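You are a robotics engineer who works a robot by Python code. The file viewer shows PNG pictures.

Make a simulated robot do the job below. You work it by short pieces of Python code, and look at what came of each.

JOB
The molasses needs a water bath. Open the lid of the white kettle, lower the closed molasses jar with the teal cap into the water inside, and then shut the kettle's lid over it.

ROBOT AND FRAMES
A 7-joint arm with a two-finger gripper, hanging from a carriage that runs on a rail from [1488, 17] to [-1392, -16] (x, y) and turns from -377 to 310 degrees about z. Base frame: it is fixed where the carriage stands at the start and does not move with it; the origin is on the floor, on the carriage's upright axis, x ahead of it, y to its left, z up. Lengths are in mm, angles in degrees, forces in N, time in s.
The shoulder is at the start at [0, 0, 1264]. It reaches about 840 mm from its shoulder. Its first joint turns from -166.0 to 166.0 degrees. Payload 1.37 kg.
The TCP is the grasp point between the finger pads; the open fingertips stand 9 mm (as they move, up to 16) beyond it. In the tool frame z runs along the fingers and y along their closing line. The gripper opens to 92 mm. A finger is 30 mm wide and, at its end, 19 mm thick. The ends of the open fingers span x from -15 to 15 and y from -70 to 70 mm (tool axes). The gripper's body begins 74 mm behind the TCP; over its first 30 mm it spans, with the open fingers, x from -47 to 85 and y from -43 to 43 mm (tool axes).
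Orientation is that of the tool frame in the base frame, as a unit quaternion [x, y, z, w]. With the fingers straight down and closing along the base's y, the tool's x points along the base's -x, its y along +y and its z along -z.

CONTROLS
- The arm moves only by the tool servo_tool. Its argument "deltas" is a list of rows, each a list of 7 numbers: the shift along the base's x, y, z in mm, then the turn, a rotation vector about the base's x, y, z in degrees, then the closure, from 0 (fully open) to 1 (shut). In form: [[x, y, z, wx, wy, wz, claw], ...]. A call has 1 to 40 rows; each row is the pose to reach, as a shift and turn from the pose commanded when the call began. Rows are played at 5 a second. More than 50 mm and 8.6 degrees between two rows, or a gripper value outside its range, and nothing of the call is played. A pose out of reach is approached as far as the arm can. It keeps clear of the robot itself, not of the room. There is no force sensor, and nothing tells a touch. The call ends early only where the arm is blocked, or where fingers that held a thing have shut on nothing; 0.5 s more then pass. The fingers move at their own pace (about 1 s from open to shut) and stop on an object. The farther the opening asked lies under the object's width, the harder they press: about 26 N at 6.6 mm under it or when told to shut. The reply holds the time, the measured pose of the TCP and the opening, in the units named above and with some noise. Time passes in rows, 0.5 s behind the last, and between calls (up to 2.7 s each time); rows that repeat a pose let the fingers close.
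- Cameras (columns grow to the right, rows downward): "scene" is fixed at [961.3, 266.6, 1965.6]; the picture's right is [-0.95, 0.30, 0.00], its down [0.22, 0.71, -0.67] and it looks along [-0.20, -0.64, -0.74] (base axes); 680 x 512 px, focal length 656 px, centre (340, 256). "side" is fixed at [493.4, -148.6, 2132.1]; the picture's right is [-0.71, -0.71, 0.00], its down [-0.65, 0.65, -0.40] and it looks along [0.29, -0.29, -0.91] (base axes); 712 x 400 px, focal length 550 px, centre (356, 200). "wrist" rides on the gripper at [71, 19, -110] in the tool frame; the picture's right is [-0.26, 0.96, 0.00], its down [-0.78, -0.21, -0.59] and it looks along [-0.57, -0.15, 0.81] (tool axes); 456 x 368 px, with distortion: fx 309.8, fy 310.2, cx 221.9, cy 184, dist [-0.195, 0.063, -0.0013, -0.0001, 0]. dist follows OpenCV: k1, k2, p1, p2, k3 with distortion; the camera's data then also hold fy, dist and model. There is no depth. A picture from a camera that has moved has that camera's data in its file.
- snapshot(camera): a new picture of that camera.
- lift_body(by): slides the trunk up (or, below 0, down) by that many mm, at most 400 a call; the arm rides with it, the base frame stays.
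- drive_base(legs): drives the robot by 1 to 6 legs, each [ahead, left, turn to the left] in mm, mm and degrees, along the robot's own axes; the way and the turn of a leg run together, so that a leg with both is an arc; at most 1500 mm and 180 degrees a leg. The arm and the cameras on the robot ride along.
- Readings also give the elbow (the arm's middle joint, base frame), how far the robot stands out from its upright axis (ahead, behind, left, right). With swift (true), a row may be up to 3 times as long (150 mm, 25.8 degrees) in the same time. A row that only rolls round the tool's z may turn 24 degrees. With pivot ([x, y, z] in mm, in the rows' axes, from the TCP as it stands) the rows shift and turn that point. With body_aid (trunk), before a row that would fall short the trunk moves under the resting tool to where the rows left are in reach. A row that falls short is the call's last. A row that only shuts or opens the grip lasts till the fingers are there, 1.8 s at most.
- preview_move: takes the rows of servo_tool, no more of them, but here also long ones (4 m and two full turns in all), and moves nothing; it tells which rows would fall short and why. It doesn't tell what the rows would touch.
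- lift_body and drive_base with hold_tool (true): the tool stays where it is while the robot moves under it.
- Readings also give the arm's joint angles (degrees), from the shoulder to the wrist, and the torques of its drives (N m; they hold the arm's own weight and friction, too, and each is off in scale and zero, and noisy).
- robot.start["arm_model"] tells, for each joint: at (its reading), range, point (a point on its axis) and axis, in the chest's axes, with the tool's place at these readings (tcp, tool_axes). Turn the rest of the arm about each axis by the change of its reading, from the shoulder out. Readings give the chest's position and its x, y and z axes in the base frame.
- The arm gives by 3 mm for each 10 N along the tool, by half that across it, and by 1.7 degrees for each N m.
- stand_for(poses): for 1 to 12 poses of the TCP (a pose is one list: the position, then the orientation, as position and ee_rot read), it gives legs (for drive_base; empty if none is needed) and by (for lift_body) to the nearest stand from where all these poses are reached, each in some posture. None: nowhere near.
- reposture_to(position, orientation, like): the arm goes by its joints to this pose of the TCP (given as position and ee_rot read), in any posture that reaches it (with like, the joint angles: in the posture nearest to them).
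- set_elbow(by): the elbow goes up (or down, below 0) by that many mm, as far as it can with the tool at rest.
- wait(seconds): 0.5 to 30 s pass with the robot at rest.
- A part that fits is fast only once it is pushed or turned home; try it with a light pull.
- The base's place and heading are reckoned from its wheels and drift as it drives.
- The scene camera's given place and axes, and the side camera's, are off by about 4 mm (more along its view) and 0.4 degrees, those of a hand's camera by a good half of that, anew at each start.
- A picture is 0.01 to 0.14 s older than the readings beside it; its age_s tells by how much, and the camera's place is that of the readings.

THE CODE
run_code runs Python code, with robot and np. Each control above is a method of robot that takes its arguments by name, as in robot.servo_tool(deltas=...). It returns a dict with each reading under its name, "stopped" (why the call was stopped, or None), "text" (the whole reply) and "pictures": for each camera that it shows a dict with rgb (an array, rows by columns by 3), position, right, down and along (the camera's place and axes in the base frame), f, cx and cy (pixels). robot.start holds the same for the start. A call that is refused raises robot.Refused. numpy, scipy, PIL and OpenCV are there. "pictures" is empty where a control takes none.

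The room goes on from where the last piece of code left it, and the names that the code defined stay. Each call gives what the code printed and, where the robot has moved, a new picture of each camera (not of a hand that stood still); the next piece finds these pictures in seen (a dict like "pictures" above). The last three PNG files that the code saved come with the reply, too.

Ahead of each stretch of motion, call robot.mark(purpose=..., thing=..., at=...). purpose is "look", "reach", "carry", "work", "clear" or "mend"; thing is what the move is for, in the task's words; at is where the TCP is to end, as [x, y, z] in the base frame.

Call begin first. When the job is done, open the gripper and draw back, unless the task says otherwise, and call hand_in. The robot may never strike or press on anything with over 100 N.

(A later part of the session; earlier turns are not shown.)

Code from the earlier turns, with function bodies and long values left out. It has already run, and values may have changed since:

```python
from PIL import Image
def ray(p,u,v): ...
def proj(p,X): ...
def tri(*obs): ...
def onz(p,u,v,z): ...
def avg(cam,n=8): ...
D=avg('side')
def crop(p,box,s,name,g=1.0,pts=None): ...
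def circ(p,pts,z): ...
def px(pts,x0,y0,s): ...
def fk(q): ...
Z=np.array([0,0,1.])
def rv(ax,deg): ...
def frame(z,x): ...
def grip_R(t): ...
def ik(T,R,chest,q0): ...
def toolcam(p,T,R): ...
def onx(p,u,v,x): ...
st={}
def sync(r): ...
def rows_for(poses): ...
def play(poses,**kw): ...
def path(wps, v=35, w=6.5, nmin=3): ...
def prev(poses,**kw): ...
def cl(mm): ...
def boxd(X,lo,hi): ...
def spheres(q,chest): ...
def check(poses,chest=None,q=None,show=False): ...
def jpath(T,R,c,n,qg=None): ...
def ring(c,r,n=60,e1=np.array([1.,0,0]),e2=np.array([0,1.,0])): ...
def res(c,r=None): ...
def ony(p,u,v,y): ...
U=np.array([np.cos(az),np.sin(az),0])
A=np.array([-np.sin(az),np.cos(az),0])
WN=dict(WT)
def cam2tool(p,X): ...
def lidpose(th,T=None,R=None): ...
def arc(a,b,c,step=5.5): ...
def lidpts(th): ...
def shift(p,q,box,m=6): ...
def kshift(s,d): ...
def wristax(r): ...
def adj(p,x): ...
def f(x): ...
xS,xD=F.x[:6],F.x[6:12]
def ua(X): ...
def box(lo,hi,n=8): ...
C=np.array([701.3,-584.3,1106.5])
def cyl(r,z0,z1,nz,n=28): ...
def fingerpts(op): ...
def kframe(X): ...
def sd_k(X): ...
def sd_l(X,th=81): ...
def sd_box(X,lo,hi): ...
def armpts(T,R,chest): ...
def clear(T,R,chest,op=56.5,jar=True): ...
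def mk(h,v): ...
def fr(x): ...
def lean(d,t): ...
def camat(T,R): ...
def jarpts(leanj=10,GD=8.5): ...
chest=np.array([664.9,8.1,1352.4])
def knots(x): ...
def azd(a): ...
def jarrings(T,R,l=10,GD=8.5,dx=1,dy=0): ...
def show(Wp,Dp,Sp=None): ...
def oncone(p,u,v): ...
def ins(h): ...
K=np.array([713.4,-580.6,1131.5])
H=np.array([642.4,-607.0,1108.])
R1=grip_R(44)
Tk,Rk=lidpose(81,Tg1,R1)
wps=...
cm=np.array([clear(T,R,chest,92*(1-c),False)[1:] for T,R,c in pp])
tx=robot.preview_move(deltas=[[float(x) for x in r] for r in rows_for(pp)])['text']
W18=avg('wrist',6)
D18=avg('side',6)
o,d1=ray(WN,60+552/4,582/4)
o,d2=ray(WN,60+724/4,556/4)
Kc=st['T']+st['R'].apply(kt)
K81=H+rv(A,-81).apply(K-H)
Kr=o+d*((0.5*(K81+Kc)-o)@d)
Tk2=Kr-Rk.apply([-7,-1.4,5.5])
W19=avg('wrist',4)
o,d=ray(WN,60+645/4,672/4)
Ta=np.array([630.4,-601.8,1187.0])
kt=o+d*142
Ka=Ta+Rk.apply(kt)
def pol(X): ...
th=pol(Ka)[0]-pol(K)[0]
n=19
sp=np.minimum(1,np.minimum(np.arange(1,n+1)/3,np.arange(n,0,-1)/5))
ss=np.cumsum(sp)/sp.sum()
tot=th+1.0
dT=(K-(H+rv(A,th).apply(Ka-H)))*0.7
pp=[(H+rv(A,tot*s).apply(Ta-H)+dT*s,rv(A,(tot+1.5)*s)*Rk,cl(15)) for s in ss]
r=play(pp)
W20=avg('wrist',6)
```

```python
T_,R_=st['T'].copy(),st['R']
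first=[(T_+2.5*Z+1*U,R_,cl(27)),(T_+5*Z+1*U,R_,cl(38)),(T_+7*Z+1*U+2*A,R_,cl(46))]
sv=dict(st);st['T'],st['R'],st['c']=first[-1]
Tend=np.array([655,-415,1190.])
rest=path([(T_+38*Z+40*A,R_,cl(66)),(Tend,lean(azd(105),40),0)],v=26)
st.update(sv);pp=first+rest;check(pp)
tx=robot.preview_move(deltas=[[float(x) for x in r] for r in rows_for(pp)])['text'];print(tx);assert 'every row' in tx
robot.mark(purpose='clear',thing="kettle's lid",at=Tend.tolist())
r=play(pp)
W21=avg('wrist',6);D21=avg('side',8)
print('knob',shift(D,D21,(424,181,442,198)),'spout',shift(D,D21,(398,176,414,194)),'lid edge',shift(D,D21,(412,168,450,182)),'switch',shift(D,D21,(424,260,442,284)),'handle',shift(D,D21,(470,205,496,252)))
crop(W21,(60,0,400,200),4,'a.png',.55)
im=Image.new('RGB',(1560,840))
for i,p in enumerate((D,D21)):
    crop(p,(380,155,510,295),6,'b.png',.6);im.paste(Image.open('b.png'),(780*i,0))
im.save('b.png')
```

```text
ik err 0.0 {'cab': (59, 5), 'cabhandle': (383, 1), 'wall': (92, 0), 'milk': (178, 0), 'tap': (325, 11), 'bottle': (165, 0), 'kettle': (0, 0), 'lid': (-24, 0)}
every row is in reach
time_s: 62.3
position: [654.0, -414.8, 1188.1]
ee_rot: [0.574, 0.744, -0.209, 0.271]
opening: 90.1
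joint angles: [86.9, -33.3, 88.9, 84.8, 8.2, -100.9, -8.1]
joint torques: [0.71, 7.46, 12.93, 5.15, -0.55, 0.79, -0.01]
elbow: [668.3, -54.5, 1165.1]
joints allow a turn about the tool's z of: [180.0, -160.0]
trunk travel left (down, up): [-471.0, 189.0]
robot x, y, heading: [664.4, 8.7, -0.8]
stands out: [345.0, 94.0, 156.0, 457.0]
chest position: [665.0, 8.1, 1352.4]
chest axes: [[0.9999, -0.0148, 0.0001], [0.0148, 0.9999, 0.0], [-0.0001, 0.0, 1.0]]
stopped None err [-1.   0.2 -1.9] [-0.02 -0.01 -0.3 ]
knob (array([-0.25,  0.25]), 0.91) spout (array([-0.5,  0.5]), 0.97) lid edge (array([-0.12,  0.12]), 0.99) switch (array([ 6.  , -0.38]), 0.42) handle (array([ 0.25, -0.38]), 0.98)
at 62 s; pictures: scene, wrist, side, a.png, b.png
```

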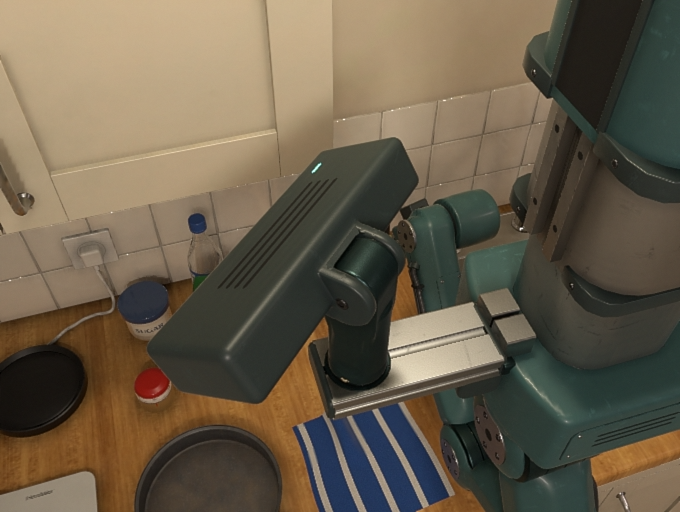

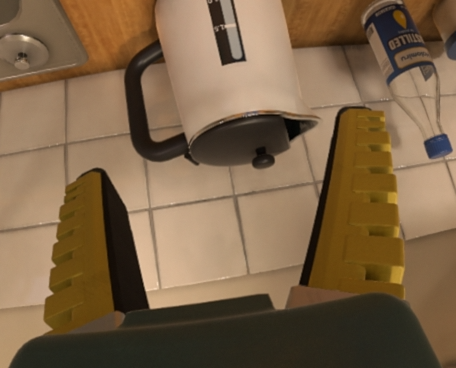

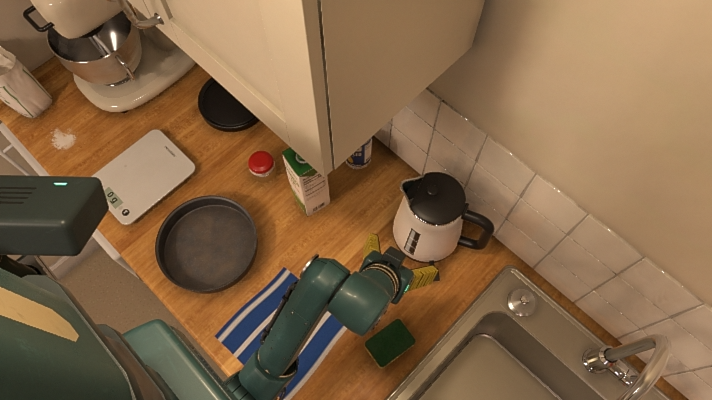

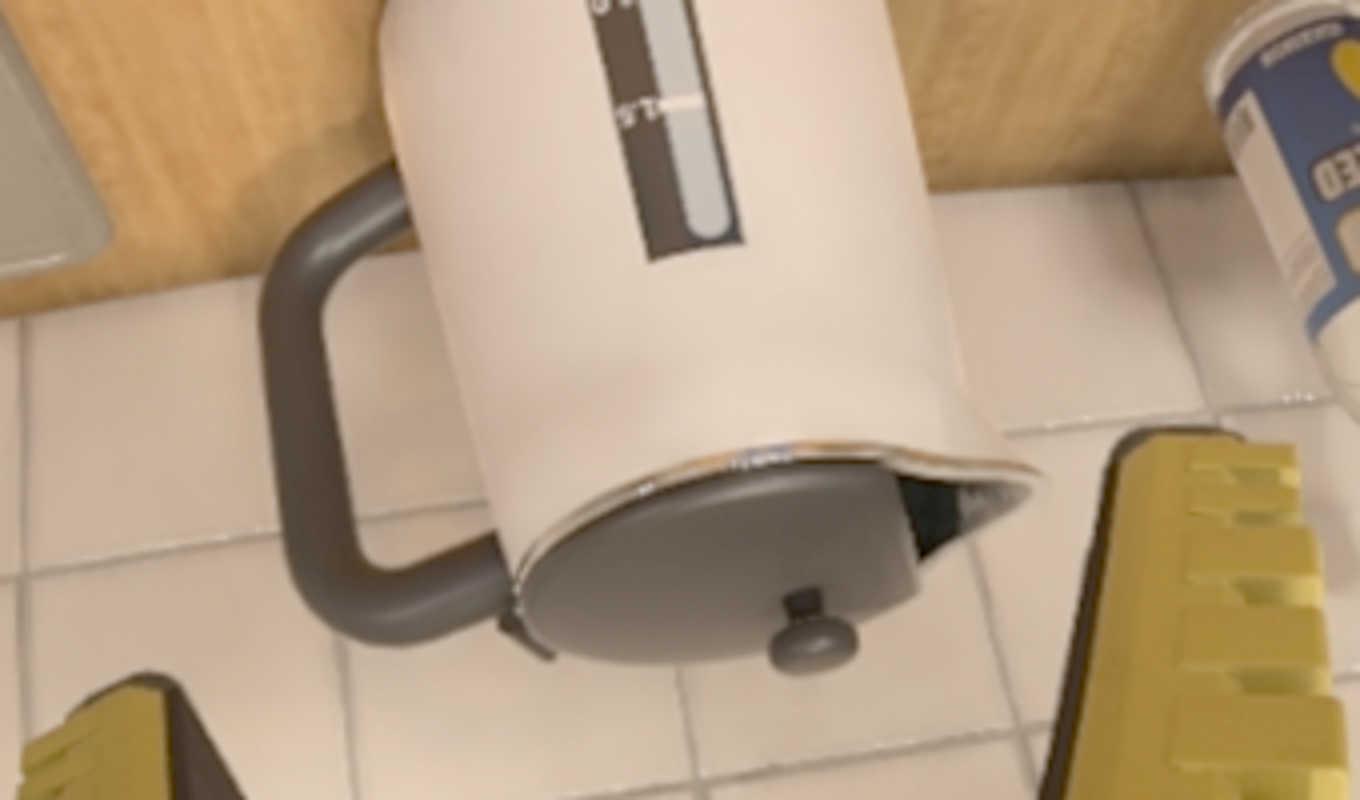

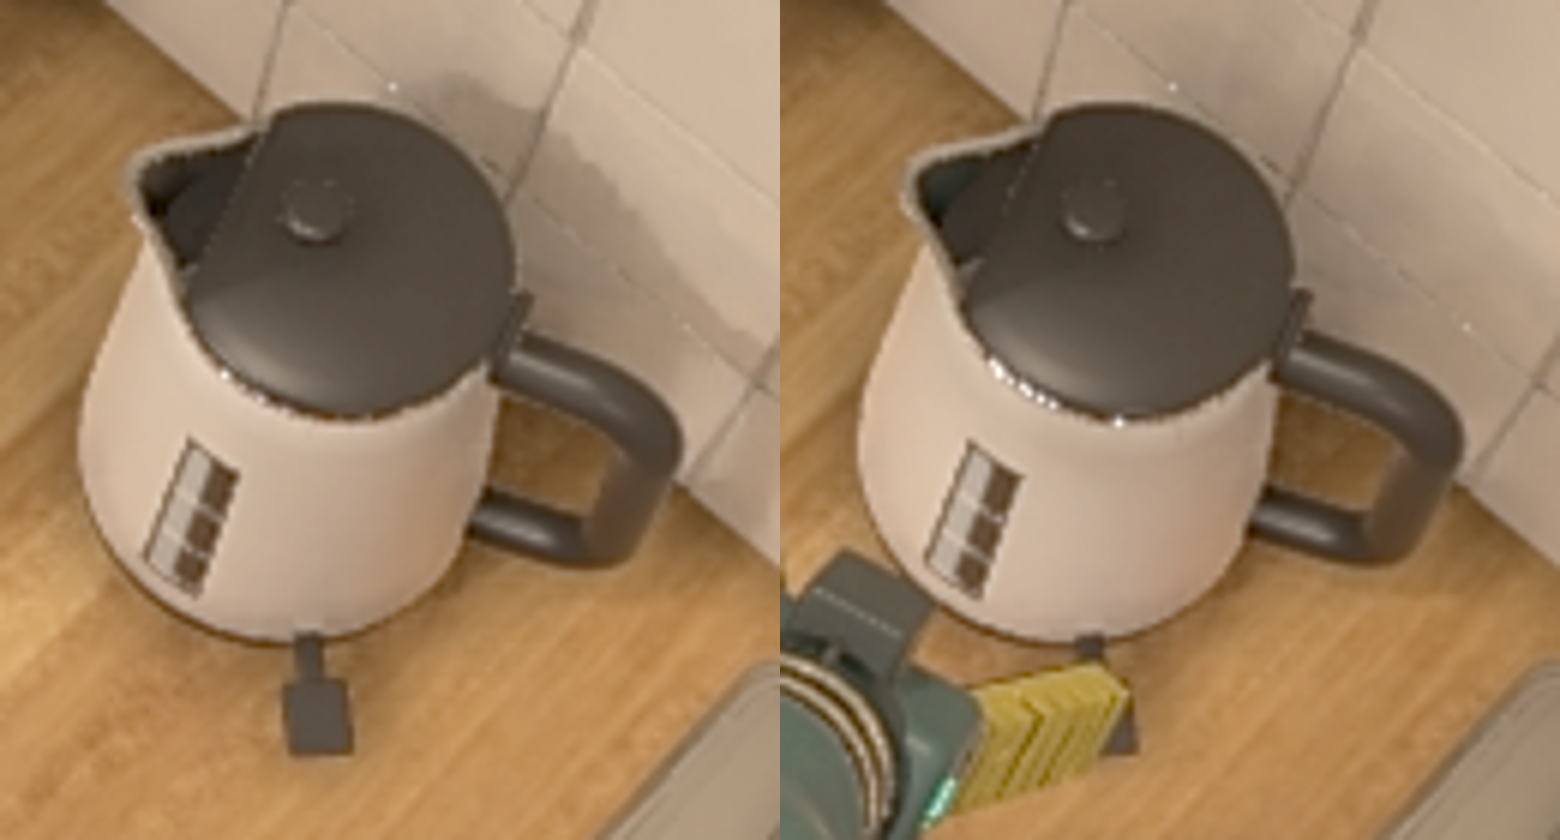

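Request:
hand_in()

```text
Handed in.
```

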